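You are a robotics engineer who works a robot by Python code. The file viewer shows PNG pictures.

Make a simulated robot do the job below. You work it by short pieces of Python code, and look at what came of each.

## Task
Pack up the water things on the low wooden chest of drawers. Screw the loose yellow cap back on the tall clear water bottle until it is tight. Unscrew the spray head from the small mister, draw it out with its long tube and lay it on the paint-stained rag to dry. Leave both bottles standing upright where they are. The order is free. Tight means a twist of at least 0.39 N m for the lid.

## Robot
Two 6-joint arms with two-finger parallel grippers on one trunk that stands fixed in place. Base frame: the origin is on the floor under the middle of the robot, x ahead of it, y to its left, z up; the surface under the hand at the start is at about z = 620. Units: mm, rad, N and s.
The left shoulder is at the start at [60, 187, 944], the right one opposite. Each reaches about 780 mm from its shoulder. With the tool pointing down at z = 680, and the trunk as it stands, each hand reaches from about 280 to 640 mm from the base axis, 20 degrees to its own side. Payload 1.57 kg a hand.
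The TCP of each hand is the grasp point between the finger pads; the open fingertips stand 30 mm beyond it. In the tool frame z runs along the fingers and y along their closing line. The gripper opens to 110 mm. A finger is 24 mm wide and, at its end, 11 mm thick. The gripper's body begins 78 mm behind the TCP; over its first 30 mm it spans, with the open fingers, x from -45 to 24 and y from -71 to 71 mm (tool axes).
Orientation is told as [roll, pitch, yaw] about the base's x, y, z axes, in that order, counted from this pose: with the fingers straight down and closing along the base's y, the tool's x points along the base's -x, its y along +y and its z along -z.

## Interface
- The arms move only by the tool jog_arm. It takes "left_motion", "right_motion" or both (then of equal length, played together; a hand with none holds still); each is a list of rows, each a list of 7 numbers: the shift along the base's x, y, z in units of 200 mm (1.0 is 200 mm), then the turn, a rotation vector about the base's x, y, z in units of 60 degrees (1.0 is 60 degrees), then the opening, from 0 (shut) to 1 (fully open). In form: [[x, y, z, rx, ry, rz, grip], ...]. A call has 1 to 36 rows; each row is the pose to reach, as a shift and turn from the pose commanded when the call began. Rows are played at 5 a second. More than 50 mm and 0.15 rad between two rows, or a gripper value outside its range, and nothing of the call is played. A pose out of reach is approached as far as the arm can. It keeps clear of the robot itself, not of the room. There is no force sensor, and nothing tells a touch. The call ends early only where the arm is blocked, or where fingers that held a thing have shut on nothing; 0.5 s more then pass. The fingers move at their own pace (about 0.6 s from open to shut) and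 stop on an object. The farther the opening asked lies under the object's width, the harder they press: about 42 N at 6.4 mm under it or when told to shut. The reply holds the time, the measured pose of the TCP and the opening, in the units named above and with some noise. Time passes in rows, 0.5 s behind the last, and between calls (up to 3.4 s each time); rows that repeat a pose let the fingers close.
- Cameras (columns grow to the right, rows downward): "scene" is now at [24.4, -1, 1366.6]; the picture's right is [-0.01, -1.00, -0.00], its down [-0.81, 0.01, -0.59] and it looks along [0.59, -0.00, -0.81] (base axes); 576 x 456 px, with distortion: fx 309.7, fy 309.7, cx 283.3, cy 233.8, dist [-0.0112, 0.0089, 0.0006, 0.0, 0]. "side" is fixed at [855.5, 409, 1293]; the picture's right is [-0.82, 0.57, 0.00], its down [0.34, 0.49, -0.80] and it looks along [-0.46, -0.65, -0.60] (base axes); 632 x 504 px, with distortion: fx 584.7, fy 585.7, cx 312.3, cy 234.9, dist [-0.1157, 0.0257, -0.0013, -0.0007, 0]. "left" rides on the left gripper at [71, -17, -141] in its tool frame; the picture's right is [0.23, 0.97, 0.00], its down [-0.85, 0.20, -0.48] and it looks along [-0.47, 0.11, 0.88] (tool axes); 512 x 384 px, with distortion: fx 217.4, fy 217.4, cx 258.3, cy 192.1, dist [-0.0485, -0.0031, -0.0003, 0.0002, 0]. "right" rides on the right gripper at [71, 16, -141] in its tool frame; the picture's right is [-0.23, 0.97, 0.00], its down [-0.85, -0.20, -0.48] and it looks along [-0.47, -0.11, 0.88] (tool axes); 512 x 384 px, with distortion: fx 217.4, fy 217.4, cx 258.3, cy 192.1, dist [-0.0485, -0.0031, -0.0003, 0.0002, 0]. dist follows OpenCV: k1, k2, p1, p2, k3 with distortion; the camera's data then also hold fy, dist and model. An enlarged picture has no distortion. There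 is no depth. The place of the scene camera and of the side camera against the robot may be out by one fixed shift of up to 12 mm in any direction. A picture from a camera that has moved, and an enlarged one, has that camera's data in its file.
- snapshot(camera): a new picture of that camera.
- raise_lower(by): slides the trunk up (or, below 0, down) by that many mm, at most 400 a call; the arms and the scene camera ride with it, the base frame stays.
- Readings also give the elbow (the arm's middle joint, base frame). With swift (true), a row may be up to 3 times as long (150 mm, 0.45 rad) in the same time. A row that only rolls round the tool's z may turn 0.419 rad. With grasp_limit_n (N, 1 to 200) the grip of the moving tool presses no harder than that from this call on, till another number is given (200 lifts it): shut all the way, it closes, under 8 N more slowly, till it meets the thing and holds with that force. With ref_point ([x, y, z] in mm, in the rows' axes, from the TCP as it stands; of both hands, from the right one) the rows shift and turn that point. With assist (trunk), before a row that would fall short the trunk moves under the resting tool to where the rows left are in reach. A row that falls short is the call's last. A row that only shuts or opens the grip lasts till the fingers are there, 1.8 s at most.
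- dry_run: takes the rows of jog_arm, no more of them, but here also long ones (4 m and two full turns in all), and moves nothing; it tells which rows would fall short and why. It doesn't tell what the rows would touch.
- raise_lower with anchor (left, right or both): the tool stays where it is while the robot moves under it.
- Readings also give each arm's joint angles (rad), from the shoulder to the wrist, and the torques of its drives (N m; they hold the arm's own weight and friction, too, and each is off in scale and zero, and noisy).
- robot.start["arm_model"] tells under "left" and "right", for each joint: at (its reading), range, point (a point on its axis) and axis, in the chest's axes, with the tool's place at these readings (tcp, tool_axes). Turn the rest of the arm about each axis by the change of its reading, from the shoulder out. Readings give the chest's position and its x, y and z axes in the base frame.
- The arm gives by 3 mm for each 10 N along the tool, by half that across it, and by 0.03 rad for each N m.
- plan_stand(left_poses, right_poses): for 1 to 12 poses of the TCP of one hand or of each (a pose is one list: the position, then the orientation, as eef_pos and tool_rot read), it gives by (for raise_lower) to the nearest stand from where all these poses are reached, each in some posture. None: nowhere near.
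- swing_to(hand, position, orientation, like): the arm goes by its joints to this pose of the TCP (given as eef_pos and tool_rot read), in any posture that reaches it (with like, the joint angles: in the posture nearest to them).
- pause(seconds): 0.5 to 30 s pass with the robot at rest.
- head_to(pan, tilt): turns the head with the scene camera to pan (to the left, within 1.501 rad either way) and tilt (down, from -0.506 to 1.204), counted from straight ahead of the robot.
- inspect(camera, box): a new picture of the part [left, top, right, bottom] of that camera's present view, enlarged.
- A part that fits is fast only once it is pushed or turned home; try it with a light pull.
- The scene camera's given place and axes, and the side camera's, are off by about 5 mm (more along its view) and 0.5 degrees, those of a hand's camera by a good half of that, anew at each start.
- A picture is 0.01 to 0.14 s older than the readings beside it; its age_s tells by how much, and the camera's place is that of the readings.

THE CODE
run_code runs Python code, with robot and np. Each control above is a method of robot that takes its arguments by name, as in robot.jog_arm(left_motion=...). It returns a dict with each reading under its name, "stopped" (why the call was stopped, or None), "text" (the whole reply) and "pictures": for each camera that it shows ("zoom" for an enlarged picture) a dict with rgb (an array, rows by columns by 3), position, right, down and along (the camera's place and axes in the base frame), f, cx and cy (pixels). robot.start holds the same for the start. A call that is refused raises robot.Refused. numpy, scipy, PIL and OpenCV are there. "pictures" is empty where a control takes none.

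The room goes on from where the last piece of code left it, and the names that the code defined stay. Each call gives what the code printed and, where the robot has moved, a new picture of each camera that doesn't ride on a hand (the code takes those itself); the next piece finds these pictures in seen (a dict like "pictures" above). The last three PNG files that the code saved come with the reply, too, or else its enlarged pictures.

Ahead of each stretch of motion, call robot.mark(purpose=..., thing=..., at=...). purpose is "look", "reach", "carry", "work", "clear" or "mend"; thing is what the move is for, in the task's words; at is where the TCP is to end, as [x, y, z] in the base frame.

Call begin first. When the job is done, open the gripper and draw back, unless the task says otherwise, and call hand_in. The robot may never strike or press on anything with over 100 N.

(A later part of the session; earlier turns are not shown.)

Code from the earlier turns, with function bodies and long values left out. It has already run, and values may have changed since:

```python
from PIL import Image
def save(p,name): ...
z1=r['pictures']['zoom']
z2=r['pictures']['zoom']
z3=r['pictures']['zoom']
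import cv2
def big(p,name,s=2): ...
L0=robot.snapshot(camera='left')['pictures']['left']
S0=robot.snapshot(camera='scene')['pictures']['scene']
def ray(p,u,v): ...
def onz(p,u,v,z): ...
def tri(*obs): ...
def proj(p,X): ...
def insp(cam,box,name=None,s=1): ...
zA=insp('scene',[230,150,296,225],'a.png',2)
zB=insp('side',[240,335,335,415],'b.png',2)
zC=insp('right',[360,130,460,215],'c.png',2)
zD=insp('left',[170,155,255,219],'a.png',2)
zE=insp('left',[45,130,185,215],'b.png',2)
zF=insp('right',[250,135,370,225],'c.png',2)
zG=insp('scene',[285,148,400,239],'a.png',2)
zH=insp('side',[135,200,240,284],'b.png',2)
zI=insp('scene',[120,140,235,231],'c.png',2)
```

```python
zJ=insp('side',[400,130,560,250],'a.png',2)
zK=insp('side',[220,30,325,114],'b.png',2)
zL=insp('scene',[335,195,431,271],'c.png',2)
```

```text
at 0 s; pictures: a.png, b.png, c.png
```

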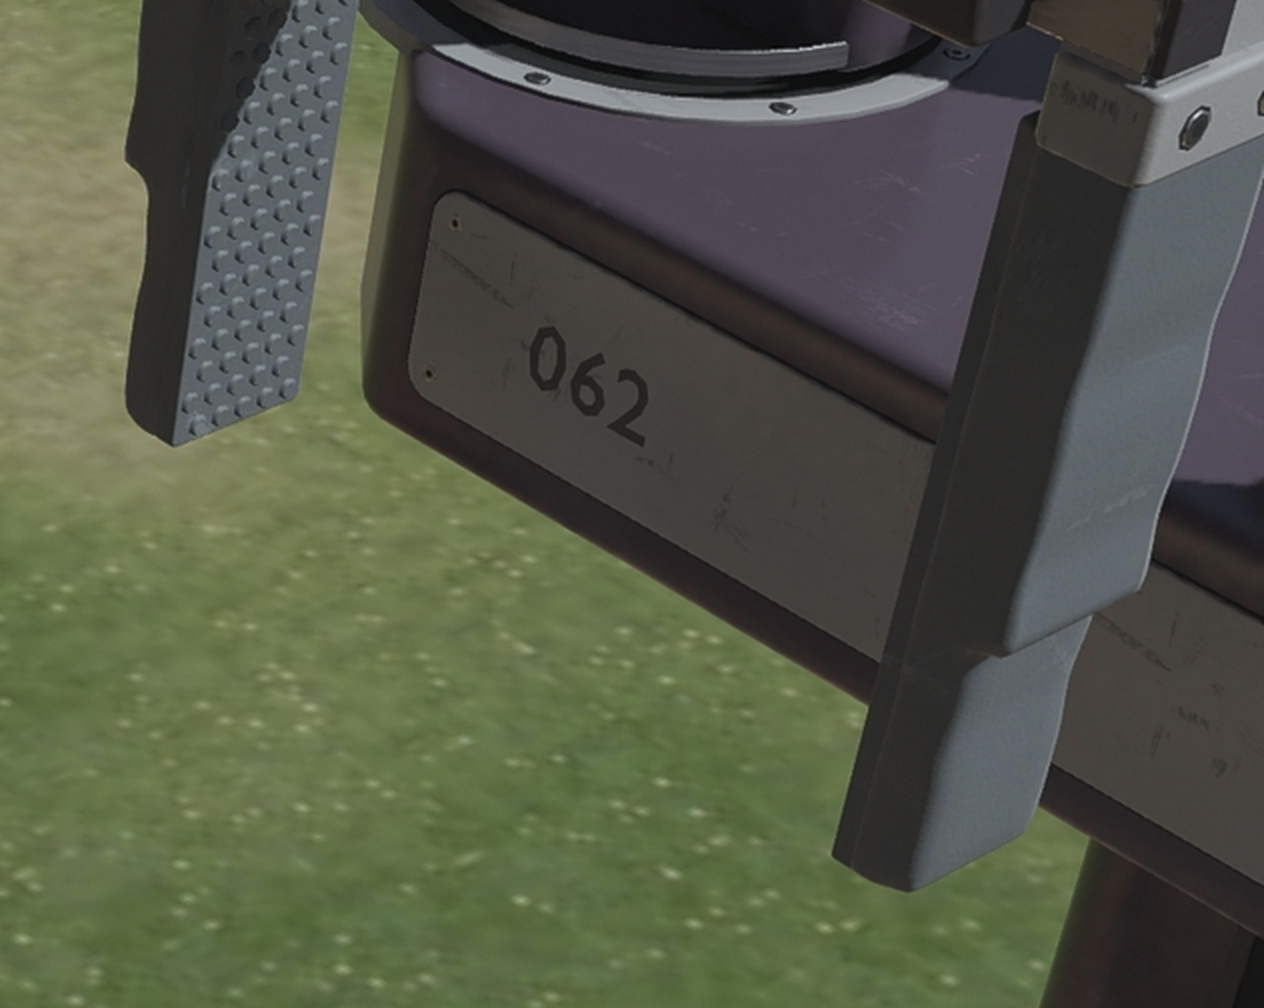

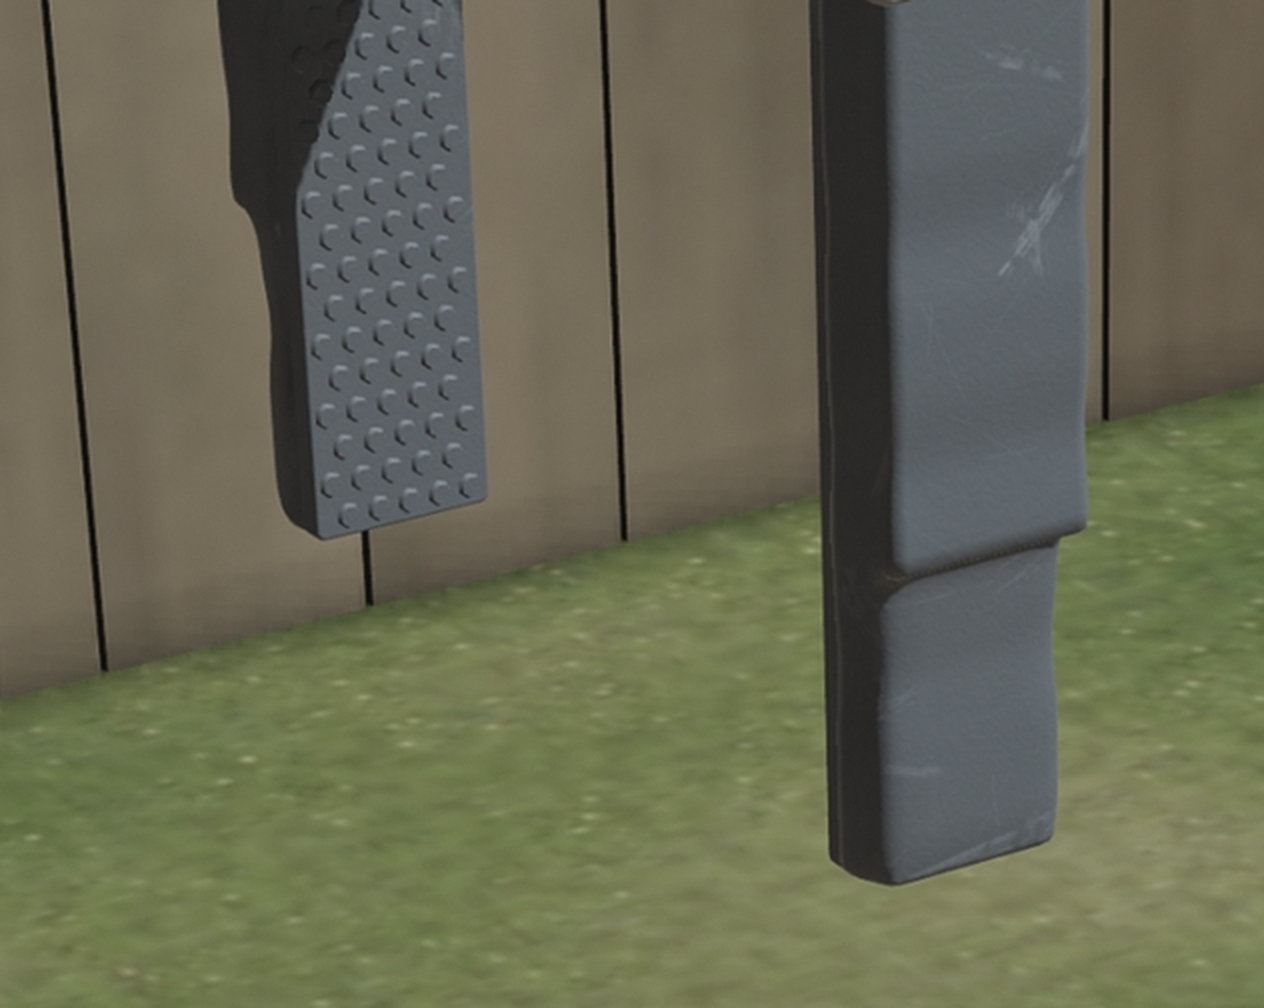

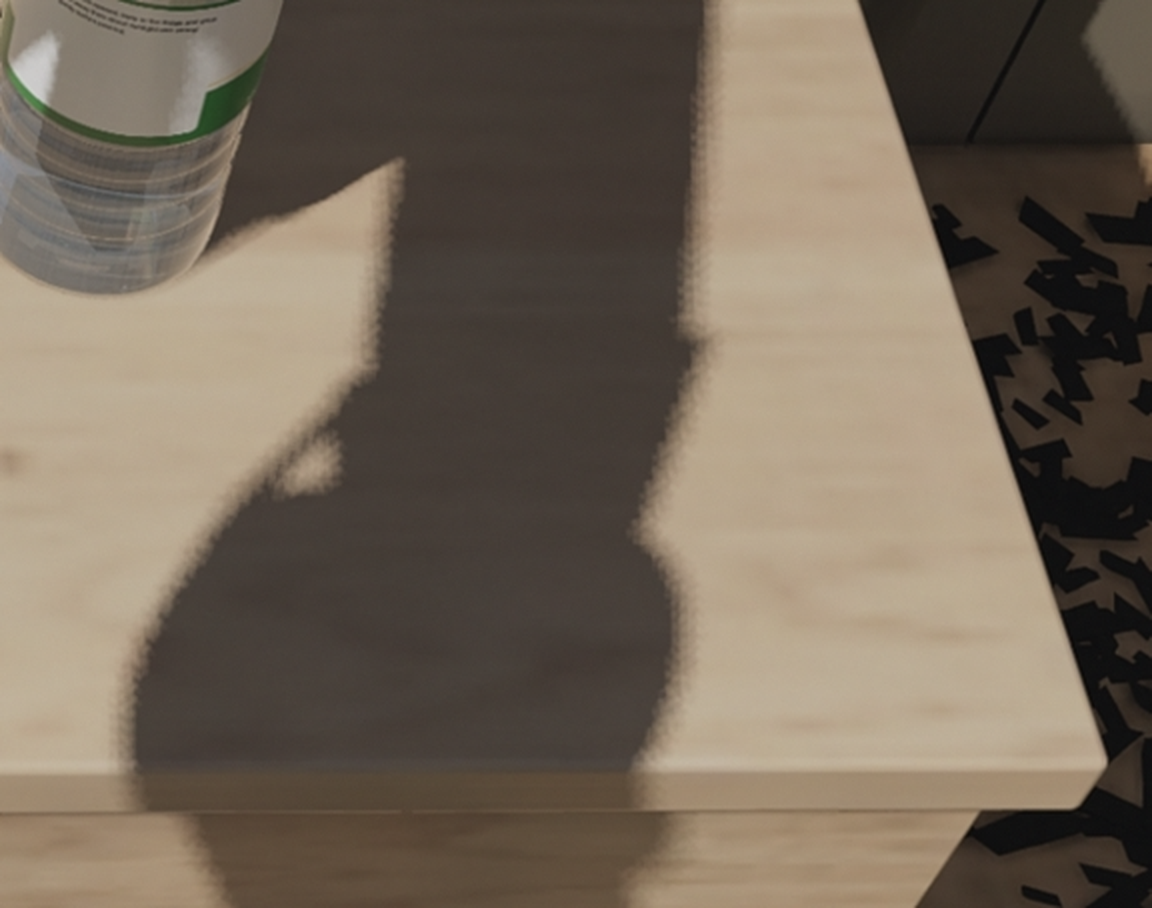

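```python
from scipy.spatial.transform import Rotation as Ro
from scipy.optimize import least_squares
D0=np.diag([-1.,1,-1])
def Rtool(rpy): return Ro.from_euler('xyz',rpy).as_matrix()@D0
def rpy_of(R): return Ro.from_matrix(R@D0).as_euler('xyz')
def pose(r,h): return np.array(r[h+'_eef_pos'],float),Rtool(r[h+'_tool_rot'])
CAL={c:np.zeros(6) for c in ['scene','side','left','right']}
def cor(p,c,v=None):
    v=CAL[c] if v is None else v
    A=np.stack([p['right'],p['down'],p['along']],1)
    U,_,Vt=np.linalg.svd(A);A=U@Vt
    q=dict(p);q['position']=np.array(p['position'])+A@v[:3]
    B=A@Ro.from_rotvec(v[3:]).as_matrix()
    q['right'],q['down'],q['along']=B.T
    return q
st=robot.start
def fing(r,h,sx,sy):
    P,R=pose(r,h); return P+R@np.array([12*sx,(r[h+'_width']/2+0.3)*sy,30])
OBS=[]  # cam,pic,u,v(2x),target,sigma(mm)
def add(c,p,u,v,t,s=0.6,k=2): OBS.append((c,p,(u+.5)/k-.5,(v+.5)/k-.5,t,s))
add('side',zJ,174,447,fing(st,'left',-1,-1),1);add('side',zJ,297,398,fing(st,'left',1,-1),1);add('side',zJ,832,858,fing(st,'left',-1,1),1)
add('side',zK,319,541,fing(st,'right',-1,-1),1);add('side',zK,487,500,fing(st,'right',1,-1),1);add('side',zK,829,860,fing(st,'right',-1,1),1)
add('scene',zI,637,325,fing(st,'left',1,1),1);add('scene',zI,660,245,fing(st,'left',-1,1),1);add('scene',zA,369,269,fing(st,'left',1,-1),1);add('scene',zG,899,171,fing(st,'right',1,1),1)
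add('right',zF,602,70,fing(st,'right',1,1),0.7)
add('scene',zG,505,853,'knot',1);add('side',z3,511,381,'knot',1.5,1);add('left',zE,683,104,'knot',1);add('right',zF,348,91,'knot',1)
add('scene',zG,702,114,'mouth');add('side',zH,493,399,'mouth');add('left',zE,155,578,'mouth')
add('scene',zA,510,380,'noz');add('side',zB,1028,124,'noz');add('right',zC,705,302,'noz');add('left',zD,461,483,'noz')
add('scene',zA,528,552,'trig');add('right',zC,496,245,'trig');add('left',zD,530,357,'trig')
add('scene',zL,1108,765,'corner',1);add('side',zH,1076,432,'corner',1)
add('scene',zI,914,804,'rag1',1);add('right',zC,785,24,'rag1',1)
add('scene',zI,789,485,'dot',1);add('right',zC,910,408,'dot',1)
def BA():
    names=sorted({o[4] for o in OBS if isinstance(o[4],str)})
    x0=np.concatenate([np.zeros(24)]+[tri(*[(o[1],o[2],o[3]) for o in OBS if isinstance(o[4],str) and o[4]==n])[0] for n in names])
    cams=['scene','side','left','right']
    sig=np.concatenate([[7,7,9,.009,.009,.009]]*2+[[2.5,2.5,3,.005,.005,.005]]*2)
    def f(x):
        res=list(x[:24]/sig)
        for c,p,u,v,t,s in OBS:
            i=cams.index(c);q=cor(p,c,x[6*i:6*i+6])
            X=x[24+3*names.index(t):][:3] if isinstance(t,str) else t
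            d=(X-q['position'])@q['along']
            res+=list((proj(q,X)[0]-[u,v])*d/q['f']/s)
        return np.array(res)
    s=least_squares(f,x0,x_scale=np.concatenate([sig,np.ones(3*len(names))]))
    C=np.linalg.inv(s.jac.T@s.jac);sd=np.sqrt(np.diag(C))
    for i,c in enumerate(cams): CAL[c]=s.x[6*i:6*i+6];print(c,CAL[c][:3],np.degrees(CAL[c][3:]))
    P={}
    for i,n in enumerate(names): P[n]=s.x[24+3*i:27+3*i];print(n,P[n].round(1),sd[24+3*i:27+3*i].round(1))
    print(s.fun[24:].round(1))
    return P
PT=BA()
```

```text
scene [ 7.257 -1.996  7.309] [-0.061  0.375 -0.092]
side [-1.477 -1.706  1.726] [-0.154 -0.066 -0.146]
left [ 1.058  1.03  -0.476] [-0.126  0.027 -0.112]
right [-0.761  0.767 -0.674] [0.057 0.015 0.051]
corner [ 480.8 -424.3  615.1] [1.8 2.8 2.8]
dot [752.3 259.4 621.4] [3.4 3.  4. ]
knot [ 569.9 -172.8  617.5] [1.5 1.5 2.4]
mouth [ 650.3 -202.2  830.8] [1.  1.3 1.3]
noz [595.3  48.1 807.1] [1.1 0.8 1.2]
rag1 [617.9 201.2 620.7] [2.4 2.2 3.5]
trig [605.8  48.3 743.7] [1.4 1.  1.8]
[ 0.5  0.4  1.3 -0.2 -0.5 -0.2 -0.3  0.2  0.3 -0.1 -0.7  0.   0.5  0.5
  0.6 -1.3 -0.8  0.7  0.1 -0.1 -0.1  0.2 -0.1 -0.2  0.1  0.   0.   0.2
 -0.3 -0.3  0.2 -0.2  0.3  0.4 -0.1  0.  -0.2  0.2 -0.7 -0.4 -0.  -0.3
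  0.3  0.1 -0.1  0.1  0.1  0.3 -0.1 -0.2 -0.   0.  -0.  -0.   0.1  0.1
  0.1  0.1  0.   0.1  0.   0.1]
at 0 s; pictures: none, as the robot has not moved
```

```python
def circ(c,r,R=np.eye(3),n=48):
    t=np.linspace(0,2*np.pi,n+1);return np.array(c)+(np.stack([r*np.cos(t),r*np.sin(t),0*t],1))@R.T
def boxl(c,R,lo,hi):
    out=[]
    for a in range(3):
        o=[i for i in range(3) if i!=a]
        for s0 in (lo,hi):
            for s1 in (lo,hi):
                p=np.zeros((2,3));p[0,a]=lo[a];p[1,a]=hi[a];p[:,o[0]]=s0[o[0]];p[:,o[1]]=s1[o[1]]
                out.append(np.array(c)+p@R.T)
    return out
def over(p,c,lines,name=None,s=2):
    q=cor(p,c);im=cv2.resize(np.asarray(p['rgb']).astype(np.uint8),None,fx=s,fy=s,interpolation=cv2.INTER_CUBIC)
    for l in lines:
        uv=((proj(q,l)+.5)*s-.5)*16
        cv2.polylines(im,[uv.round().astype(np.int32)],False,(255,0,0),1,cv2.LINE_AA,4)
    if name: Image.fromarray(im).save(name)
    return im
def Rz(d): return Ro.from_euler('z',d,degrees=True).as_matrix()
def Ry(d): return Ro.from_euler('y',d,degrees=True).as_matrix()
def Rx(d): return Ro.from_euler('x',d,degrees=True).as_matrix()
def T(*a): return tri(*[(cor(p,c),(u+.5)/2-.5,(v+.5)/2-.5) for c,p,u,v in a])
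def Z(c,p,u,v,z): return onz(cor(p,c),(u+.5)/2-.5,(v+.5)/2-.5,z).round(1)
print('tube end',T(('scene',zA,568,785),('side',z2,618,832),('right',zC,188,232),('left',zD,635,230)))
print('head back top',T(('scene',zA,522,95),('side',zB,180,545)))
print('rag',[Z('scene',zI,u,v,619) for u,v in [(914,804),(941,178),(140,876),(300,214),(640,830),(790,817),(697,181)]],Z('left',L0,758,381,619),Z('left',L0,557,361,619))
print('cap',Z('scene',zG,199,750,631))
zt=617.5
M=np.array([654,49,0.])
def mister(M,yaw=0):
    R=Rz(yaw)
    L=[circ(M+[0,0,z],r) for z,r in [(zt+6,33),(725,33),(763,17.5),(777,17.5)]]
    L+=boxl(M,R,[-48,-12,790],[34,12,814])+boxl(M,R,[-59,-6.5,795],[-48,6.5,808])+boxl(M,R,[-48,-7,743],[-41,7,790])
    return L
over(zA,'scene',mister(M),'a.png');over(zB,'side',mister(M),'b.png');over(zC,'right',mister(M),'c.png');
```

```text
tube end (array([651.1,  49.4, 600.2]), [4.5, 1.0, 0.7, 5.8])
head back top (array([682.1,  48.3, 809.4]), [0.4, 0.4])
rag [array([619.4, 201.8, 619. ]), array([907.9, 228.6, 619. ]), array([592.9, 430.8, 619. ]), array([889.2, 454.8, 619. ]), array([609.7, 283.8, 619. ]), array([614.5, 239. , 619. ]), array([906.5, 316.3, 619. ])] [585.  486.7 619. ] [620.2 202.9 619. ]
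cap [598.5 -82.1 631. ]
at 0 s; pictures: a.png, b.png, c.png
```

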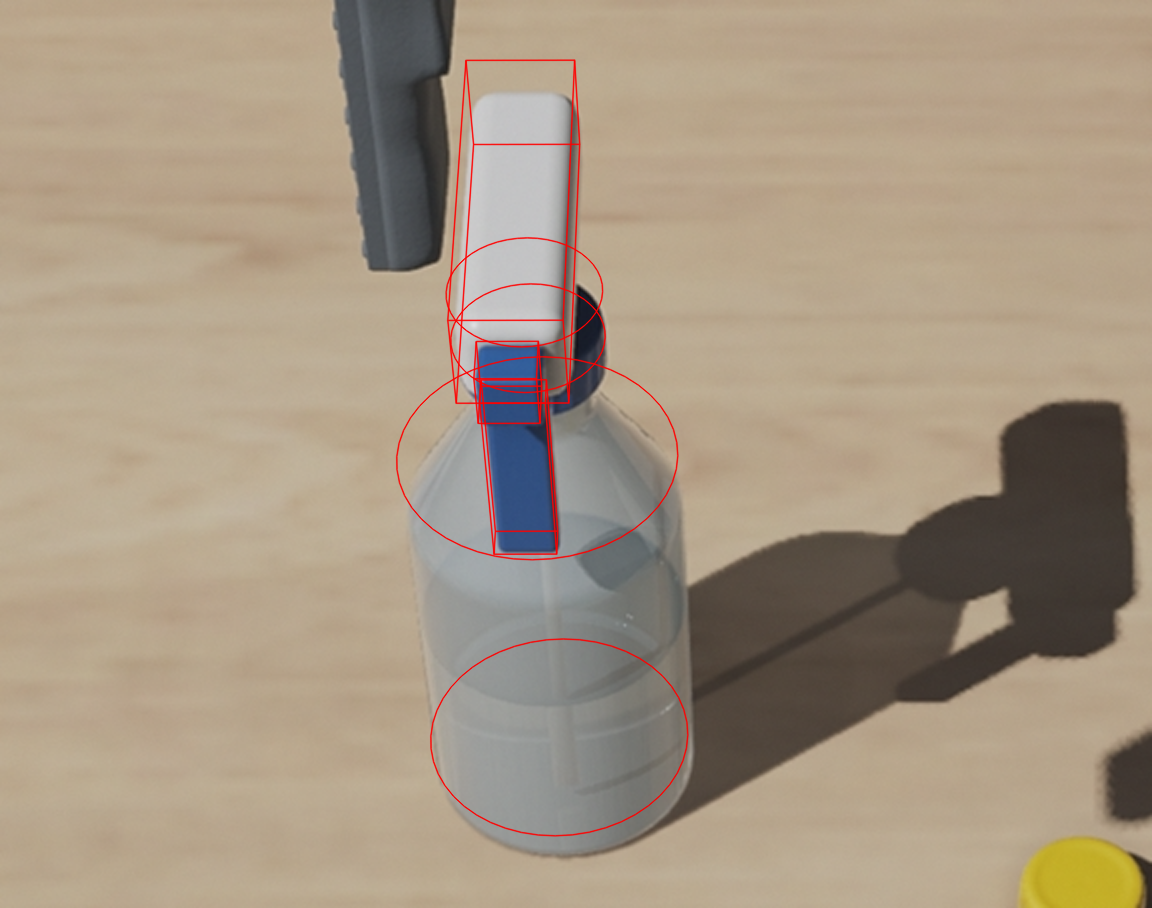

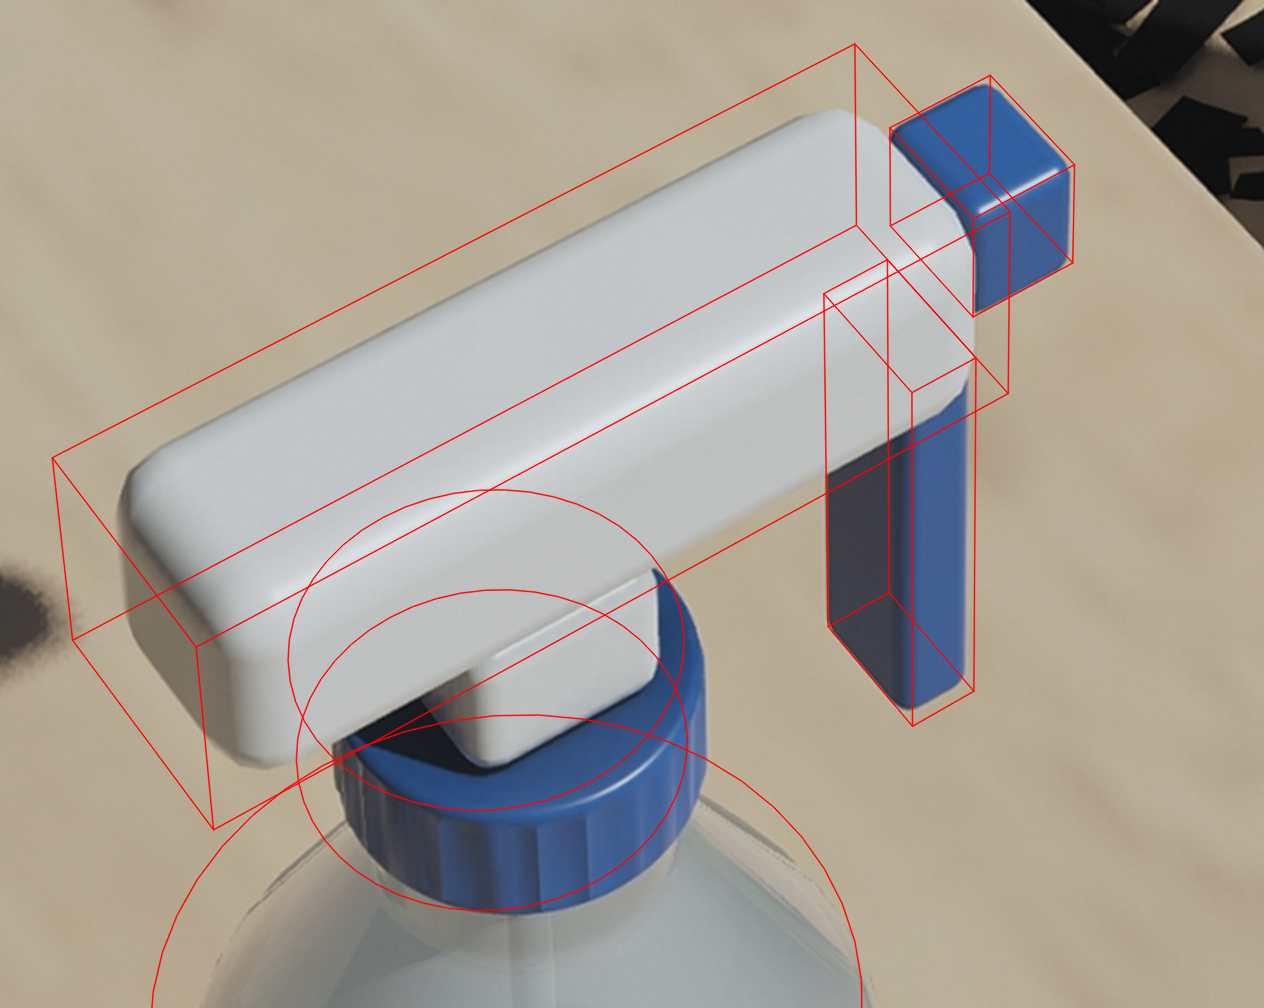

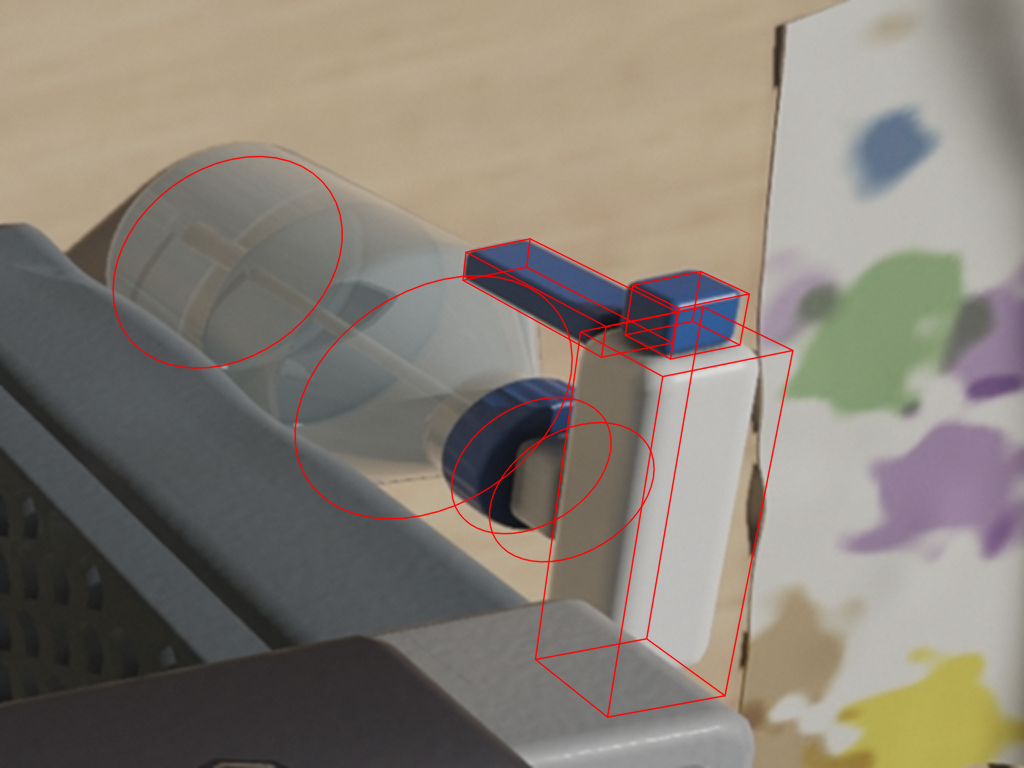

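```python
M=np.array([650.7,48.3,0.]);B=np.array([650.3,-202.2,0]);CP=np.array([598.5,-82.1,0])
def head(M,R):
    L=[circ(M+R@[0,0,z],r,R) for z,r in [(759,16.5),(773,16.5)]]
    L+=boxl(M,R,[-44.5,-11,789],[33,11,811])+boxl(M,R,[-55.5,-6.5,795],[-44.5,6.5,807.5])+boxl(M,R,[-44.5,-7,743.5],[-38,7,790])
    return L
def mister(M,yaw=0):
    return [circ(M+[0,0,z],r) for z,r in [(zt+4,32.5),(715,32.5)]]+head(M,Rz(yaw))
def bottle(B): return [circ(B+[0,0,z],r) for z,r in [(zt+4,30),(700,30),(745,30),(830.8,12.7),(812,16)]]
def capm(C,R=np.eye(3)): return [circ(C+R@[0,0,z],15.2,R) for z in (0,13.5)]
over(z2,'side',mister(M),'a.png');over(zG,'scene',bottle(B)+capm(CP+[0,0,zt]),'b.png');over(z3,'side',bottle(B),'c.png');
```

```text
at 0 s; pictures: a.png, b.png, c.png
```

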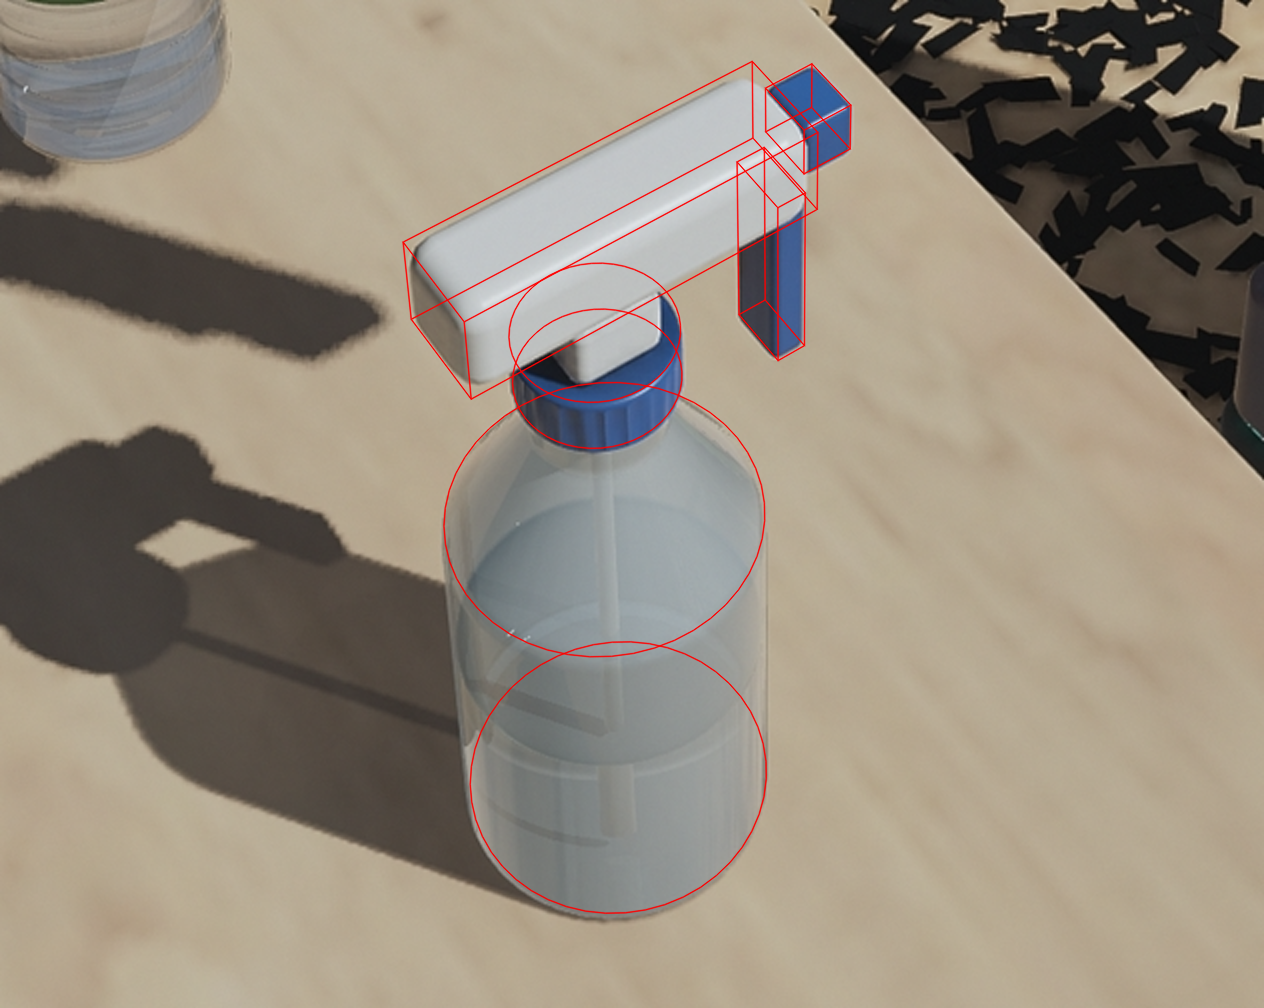

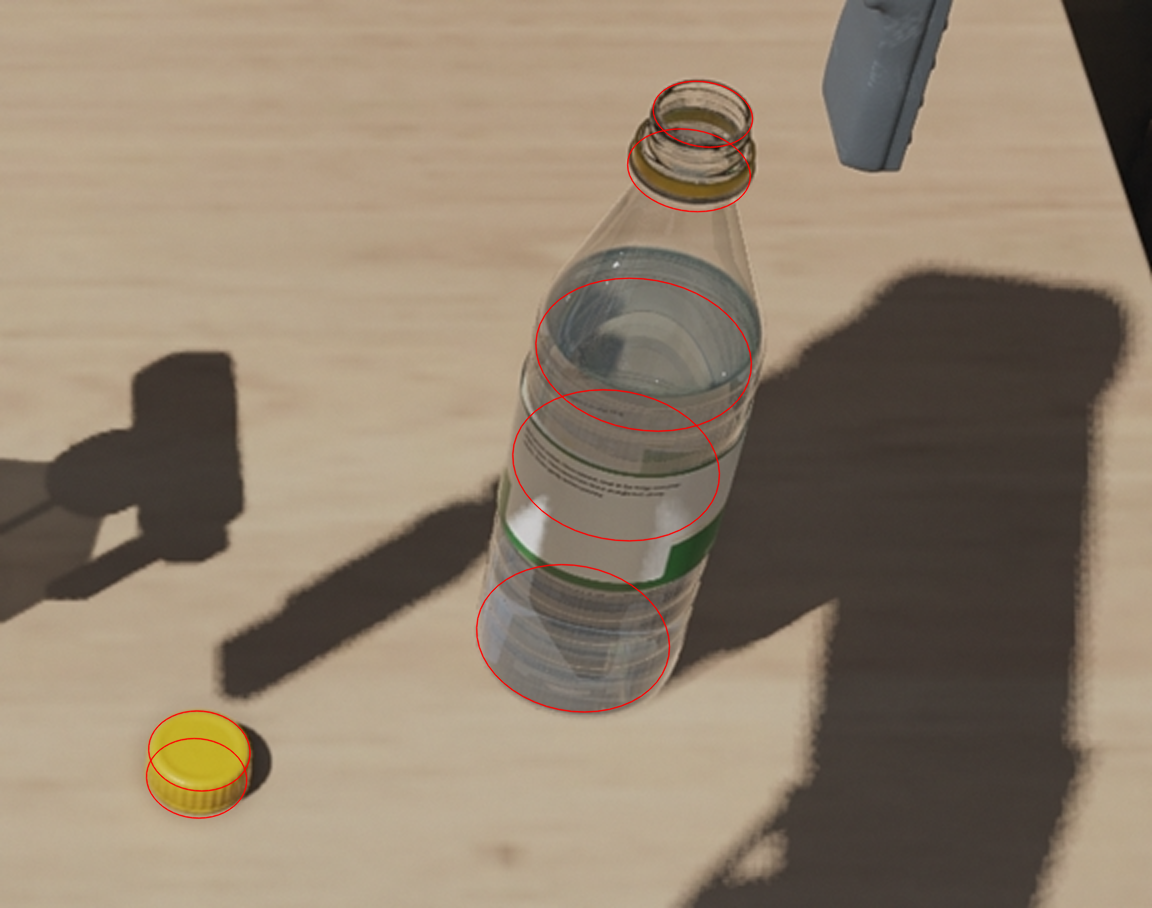

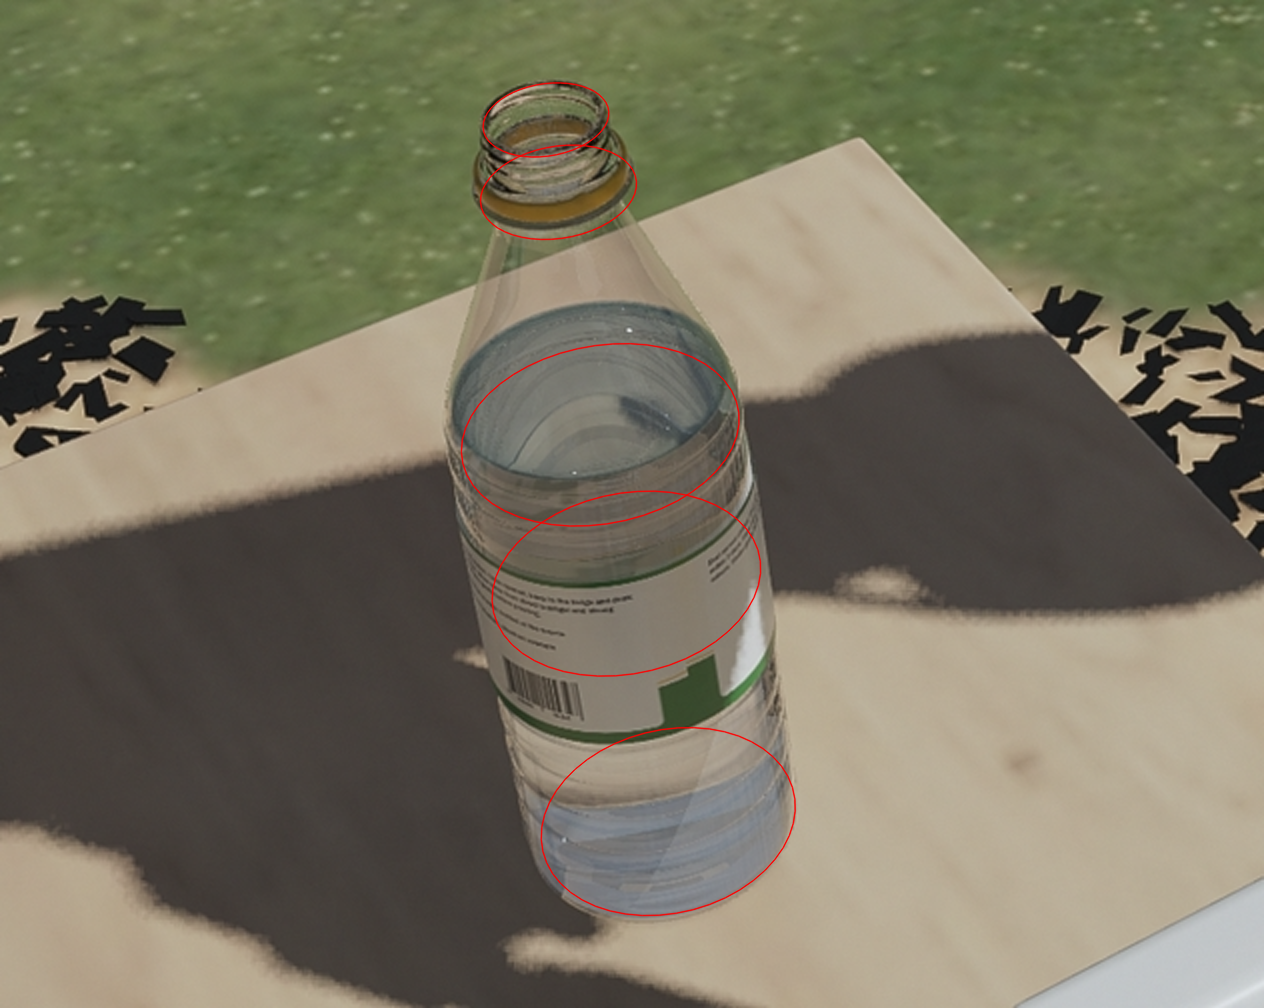

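```python
AM=st['arm_model']
CH=np.array(st['chest position']);CA=np.array(st['chest axes']).T
def fk(h,q,full=False):
    m=AM[h];R=np.eye(3);t=np.zeros(3);pts=[]
    for i in range(7):
        a=np.array(m['axis'][i]);p=np.array(m['point'][i])
        pts.append(CH+CA@(R@p+t))
        if np.linalg.norm(a)<.5: continue
        Ri=Ro.from_rotvec(a/np.linalg.norm(a)*(q[i]-m['at'][i])).as_matrix()
        t=t+R@(p-Ri@p);R=R@Ri
    P=CH+CA@(R@np.array(m['tcp'])+t);Rt=CA@R@np.array(m['tool_axes']).T
    return (P,Rt,pts) if full else (P,Rt)
IDX=[0,1,3,4,5,6]
def ik(h,P,R,q0):
    def f(x):
        q=np.zeros(7);q[IDX]=x;p,r=fk(h,q)
        return np.concatenate([p-P,200*Ro.from_matrix(r@R.T).as_rotvec()])
    s=least_squares(f,np.array(q0)[IDX],method='lm');q=np.zeros(7);q[IDX]=s.x
    return q,np.linalg.norm(s.fun)
for h in('left','right'): print(fk(h,st[h+'_joint angles'])[0],st[h+'_eef_pos'])
r=robot.snapshot(camera='side');print(r.keys(), r['text'])
def Rside(az,pitch): return Rz(az)@Ry(-(90-pitch))@D0
B=np.array([651,-203.2,0])
for az in(-30,-40,-50,-60):
  for pit in (25,35):
    print('L',az,pit,[ik('left',np.array(p),Rside(az,pit),[-.5,1,0,1,-.5,.5,.3])[0].round(2) for p in([651,-203,705],[545,-203,705])])
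for az in(25,35,45,55):
    print('R',az,[ik('right',np.array(p),Rside(az,25),[-.3,1,0,1,-.5,.5,.3])[0].round(2) for p in([641,41,673],[535,55,673])])
print(Z('left',L0,853,324,617),Z('scene',S0,718,258,617))
```

```text
[ 454.692  110.307 1007.674] [457.3, 108.5, 1006.4]
[ 466.122 -234.12  1013.839] [470.1, -235.9, 1012.1]
dict_keys(['stopped', 'text', 'taken', 'pictures']) taken
L -30 25 [array([-0.61,  1.4 ,  0.  ,  0.95,  0.24, -0.35, -0.18]), array([-0.76,  1.17,  0.  ,  1.56,  0.32, -0.74, -0.14])]
L -30 35 [array([-0.61,  1.39,  0.  ,  0.8 , -1.69,  0.07,  1.74]), array([-0.75,  1.11,  0.  ,  1.5 ,  0.44, -0.45, -0.27])]
L -40 25 [array([-0.53,  1.41,  0.  ,  0.93, -0.44, -0.36,  0.34]), array([-0.67,  1.17,  0.  ,  1.58, -0.04, -0.74,  0.02])]
L -40 35 [array([-0.54,  1.4 ,  0.  ,  0.79, -1.61, -0.13,  1.52]), array([-0.67,  1.1 ,  0.  ,  1.52, -0.06, -0.43,  0.03])]
L -50 25 [array([-0.46,  1.46,  0.  ,  0.8 , -1.06, -0.43,  0.83]), array([-0.57,  1.18,  0.  ,  1.54, -0.41, -0.74,  0.18])]
L -50 35 [array([-0.48,  1.46,  0.  ,  0.63, -1.92, -0.34,  1.71]), array([-0.59,  1.11,  0.  ,  1.48, -0.55, -0.45,  0.34])]
L -60 25 [array([-0.39,  1.63,  0.  ,  0.41, -1.65, -0.58,  1.36]), array([-0.49,  1.21,  0.  ,  1.45, -0.78, -0.75,  0.37])]
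L -60 35 [array([-0.42,  1.64,  0.  ,  0.25, -2.18, -0.61,  1.89]), array([-0.52,  1.14,  0.  ,  1.39, -1.02, -0.51,  0.63])]
R 25 [array([-0.34,  1.27,  0.  ,  1.5 , -0.13, -0.77,  0.05]), array([-0.49,  1.17,  0.  ,  1.96,  0.06, -1.12, -0.  ])]
R 35 [array([-0.25,  1.28,  0.  ,  1.45, -0.49, -0.76,  0.21]), array([-0.37,  1.17,  0.  ,  1.94, -0.24, -1.11,  0.01])]
R 45 [array([-0.17,  1.32,  0.  ,  1.33, -0.86, -0.77,  0.4 ]), array([-0.26,  1.18,  0.  ,  1.88, -0.55, -1.06,  0.05])]
R 55 [array([-0.1 ,  1.39,  0.  ,  1.15, -1.22, -0.82,  0.63]), array([-0.17,  1.2 ,  0.  ,  1.77, -0.86, -1.02,  0.14])]
[476.6 574.9 617. ] [1080.6 -321.2  617. ]
at 0 s; pictures: none, as the robot has not moved
```

```python
from scipy.interpolate import PchipInterpolator, CubicSpline
CMD={h:[*pose(st,h),1.0] for h in('left','right')}
for h in CMD: CMD[h][1]=D0.copy()
LAST=st
def rows(h,path):
    P0,R0,_=CMD[h];out=[];prev=np.zeros(3)
    for P,R,g in path:
        v=Ro.from_matrix(R@R0.T).as_rotvec();n=np.linalg.norm(v)
        if n>1e-6:
            v=min([v+k*2*np.pi*v/n for k in(-1,0,1)],key=lambda w:np.linalg.norm(w-prev))
        prev=v
        out.append([float(x) for x in [*((P-P0)/200),*(v/(np.pi/3)),np.clip(g,0,1)]])
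    return out
def ease(n,a=0.25):
    t=(np.arange(n)+.5)/n;v=np.minimum(1,np.minimum(t,1-t)/a);v=np.sin(v*np.pi/2);return np.cumsum(v)/v.sum()
def spline(keys,n,ts=None,a=0.25):
    R0=keys[0][1]
    X=np.array([[*k[0],*Ro.from_matrix(k[1]@R0.T).as_rotvec(),k[2]] for k in keys])
    if ts is None:
        d=np.diff(X,axis=0);ts=np.r_[0,np.cumsum(np.hypot(np.linalg.norm(d[:,:3],axis=1),250*np.linalg.norm(d[:,3:6],axis=1))+1e-3)]
    ts=np.array(ts,float)/ts[-1];Y=PchipInterpolator(ts,X)(ease(n,a))
    return [(y[:3],Ro.from_rotvec(y[3:6]).as_matrix()@R0,y[6]) for y in Y]
def steps(h,path):
    pp=[CMD[h]]+list(path)
    return round(max(np.linalg.norm(a[0]-b[0]) for a,b in zip(pp,pp[1:])),1),round(max(Ro.from_matrix(a[1]@b[1].T).magnitude() for a,b in zip(pp,pp[1:])),3)
def rep(r,hs=('left','right')):
    print('t',r['t'],'stopped',r['stopped'],'chest',r['chest position'])
    for h in hs:
        P,R=pose(r,h)
        print(h,P,'err',(P-CMD[h][0]).round(1),Ro.from_matrix(R@CMD[h][1].T).as_rotvec().round(3),'w',r[h+'_width'],'\n   q',np.array(r[h+'_joint angles']),'tau',np.array(r[h+'_joint torques']))
def go(left=None,right=None,quiet=False,**kw):
    global LAST
    a={}
    if left is not None:a['left_motion']=rows('left',left)
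    if right is not None:a['right_motion']=rows('right',right)
    r=robot.jog_arm(**a,**kw);LAST=r
    if left is not None:CMD['left']=list(left[-1])
    if right is not None:CMD['right']=list(right[-1])
    if not quiet or r['stopped']: rep(r)
    if r['stopped']: print(r['text'])
    return r
def dry(left=None,right=None):
    a={}
    if left is not None:a['left_motion']=rows('left',left)
    if right is not None:a['right_motion']=rows('right',right)
    r=robot.dry_run(**a);print(r['text']);return r
def V(*a): return np.array(a,float)
for tilt in (2,3,4,5,6):
    R=Rside(11,90-tilt);P=V(598.5,-82.1,620)-30*R[:,2]
    print(tilt,ik('right',P-[4,-1.8,-1.7],R,[-.2,1.3,0,.6,0,1.2,0]))
    dry(right=spline([CMD['right'],(P+[0,0,60],R,.5),(P,R,.5)],16))
```

```text
2 (array([-0.196,  1.451,  0.   ,  0.454, -0.   ,  1.201,  0.004]), np.float64(2.354675057966145e-13))
every row is in reach
3 (array([-0.196,  1.392,  0.   ,  0.584, -0.   ,  1.114,  0.004]), np.float64(3.1157141850361995e-13))
every row is in reach
4 (array([-0.196,  1.35 ,  0.   ,  0.676, -0.   ,  1.046,  0.004]), np.float64(2.58050777856595e-13))
every row is in reach
5 (array([-0.196,  1.316,  0.   ,  0.752, -0.   ,  0.986,  0.004]), np.float64(1.7338955092629103e-13))
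every row is in reach
6 (array([-0.196,  1.288,  0.   ,  0.817, -0.   ,  0.932,  0.004]), np.float64(3.0188092959450393e-13))
every row is in reach
at 0 s; pictures: scene, side
```

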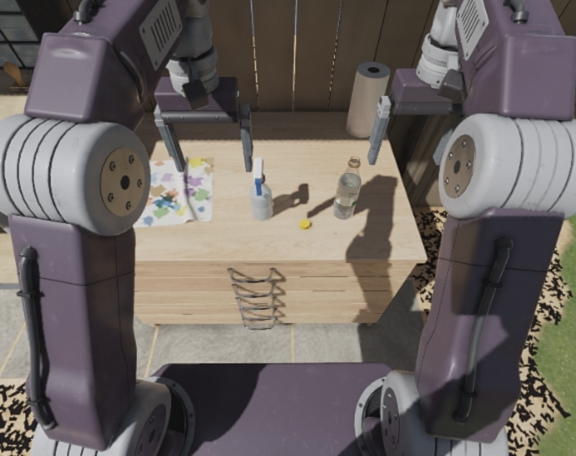

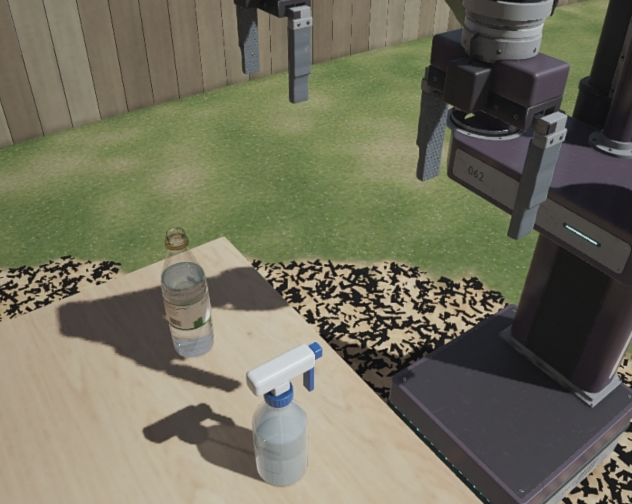

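```python
Rc=Rside(11,87);Pc=V(598.5,-82.1,620)-30*Rc[:,2]
path=spline([CMD['right'],(V(572,-104,790),Rside(9,87.5),.6),(Pc+[0,0,32],Rc,.5)],17)
print(steps('right',path))
robot.mark(purpose='reach',thing='yellow cap',at=Pc.round().tolist())
r1=go(right=path)
R1=robot.snapshot(camera='right')['pictures']['right'];big(R1,'a.png')
def look(cam,X,w,name=None,lines=None):
    p=robot.snapshot(camera=cam)['pictures'][cam];H,W=p['rgb'].shape[:2]
    u,v=proj(cor(p,cam),X)[0];h=w*H/W
    u=np.clip(u,w/2,W-w/2);v=np.clip(v,h/2,H-h/2)
    z=insp(cam,[int(round(x)) for x in(u-w/2,v-h/2,u+w/2,v+h/2)])
    if name: over(z,cam,lines or [],name)
    return z
def fingl(r,h):
    P,R=pose(r,h);w=r[h+'_width']/2
    return [P+V([-12,s*w,0],[-12,s*w,30],[12,s*w,30],[12,s*w,0])@R.T for s in(1,-1)]
zM=look('right',CP+[0,0,635],120,'b.png',capm(CP+[0,0,zt])+fingl(r1,'right'))
zN=look('scene',CP+[0,0,640],96,'c.png',capm(CP+[0,0,zt])+fingl(r1,'right'))
```

```text
(np.float64(28.8), 0.019)
t 4.5 stopped None chest [1.3, 1.1, 944.2]
left [ 457.4  108.6 1006.7] err [0.1 0.1 0.3] [ 0.     0.003 -0.001] w 109.8 
   q [-0.197  0.466  0.     0.97   0.     1.705  0.197] tau [ -0.01 -10.37  -0.22  -4.4    0.05  -0.11  -0.01]
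right [595.2 -81.4 681.9] err [-1.8  1.  -0.1] [-0.006 -0.001 -0.003] w 57.2 
   q [-0.197  1.306  0.     0.637 -0.003  1.147  0.01 ] tau [  0.18 -14.32  -0.35  -4.66  -0.04  -0.14   0.04]
at 5 s; pictures: scene, side, a.png, b.png, c.png
```

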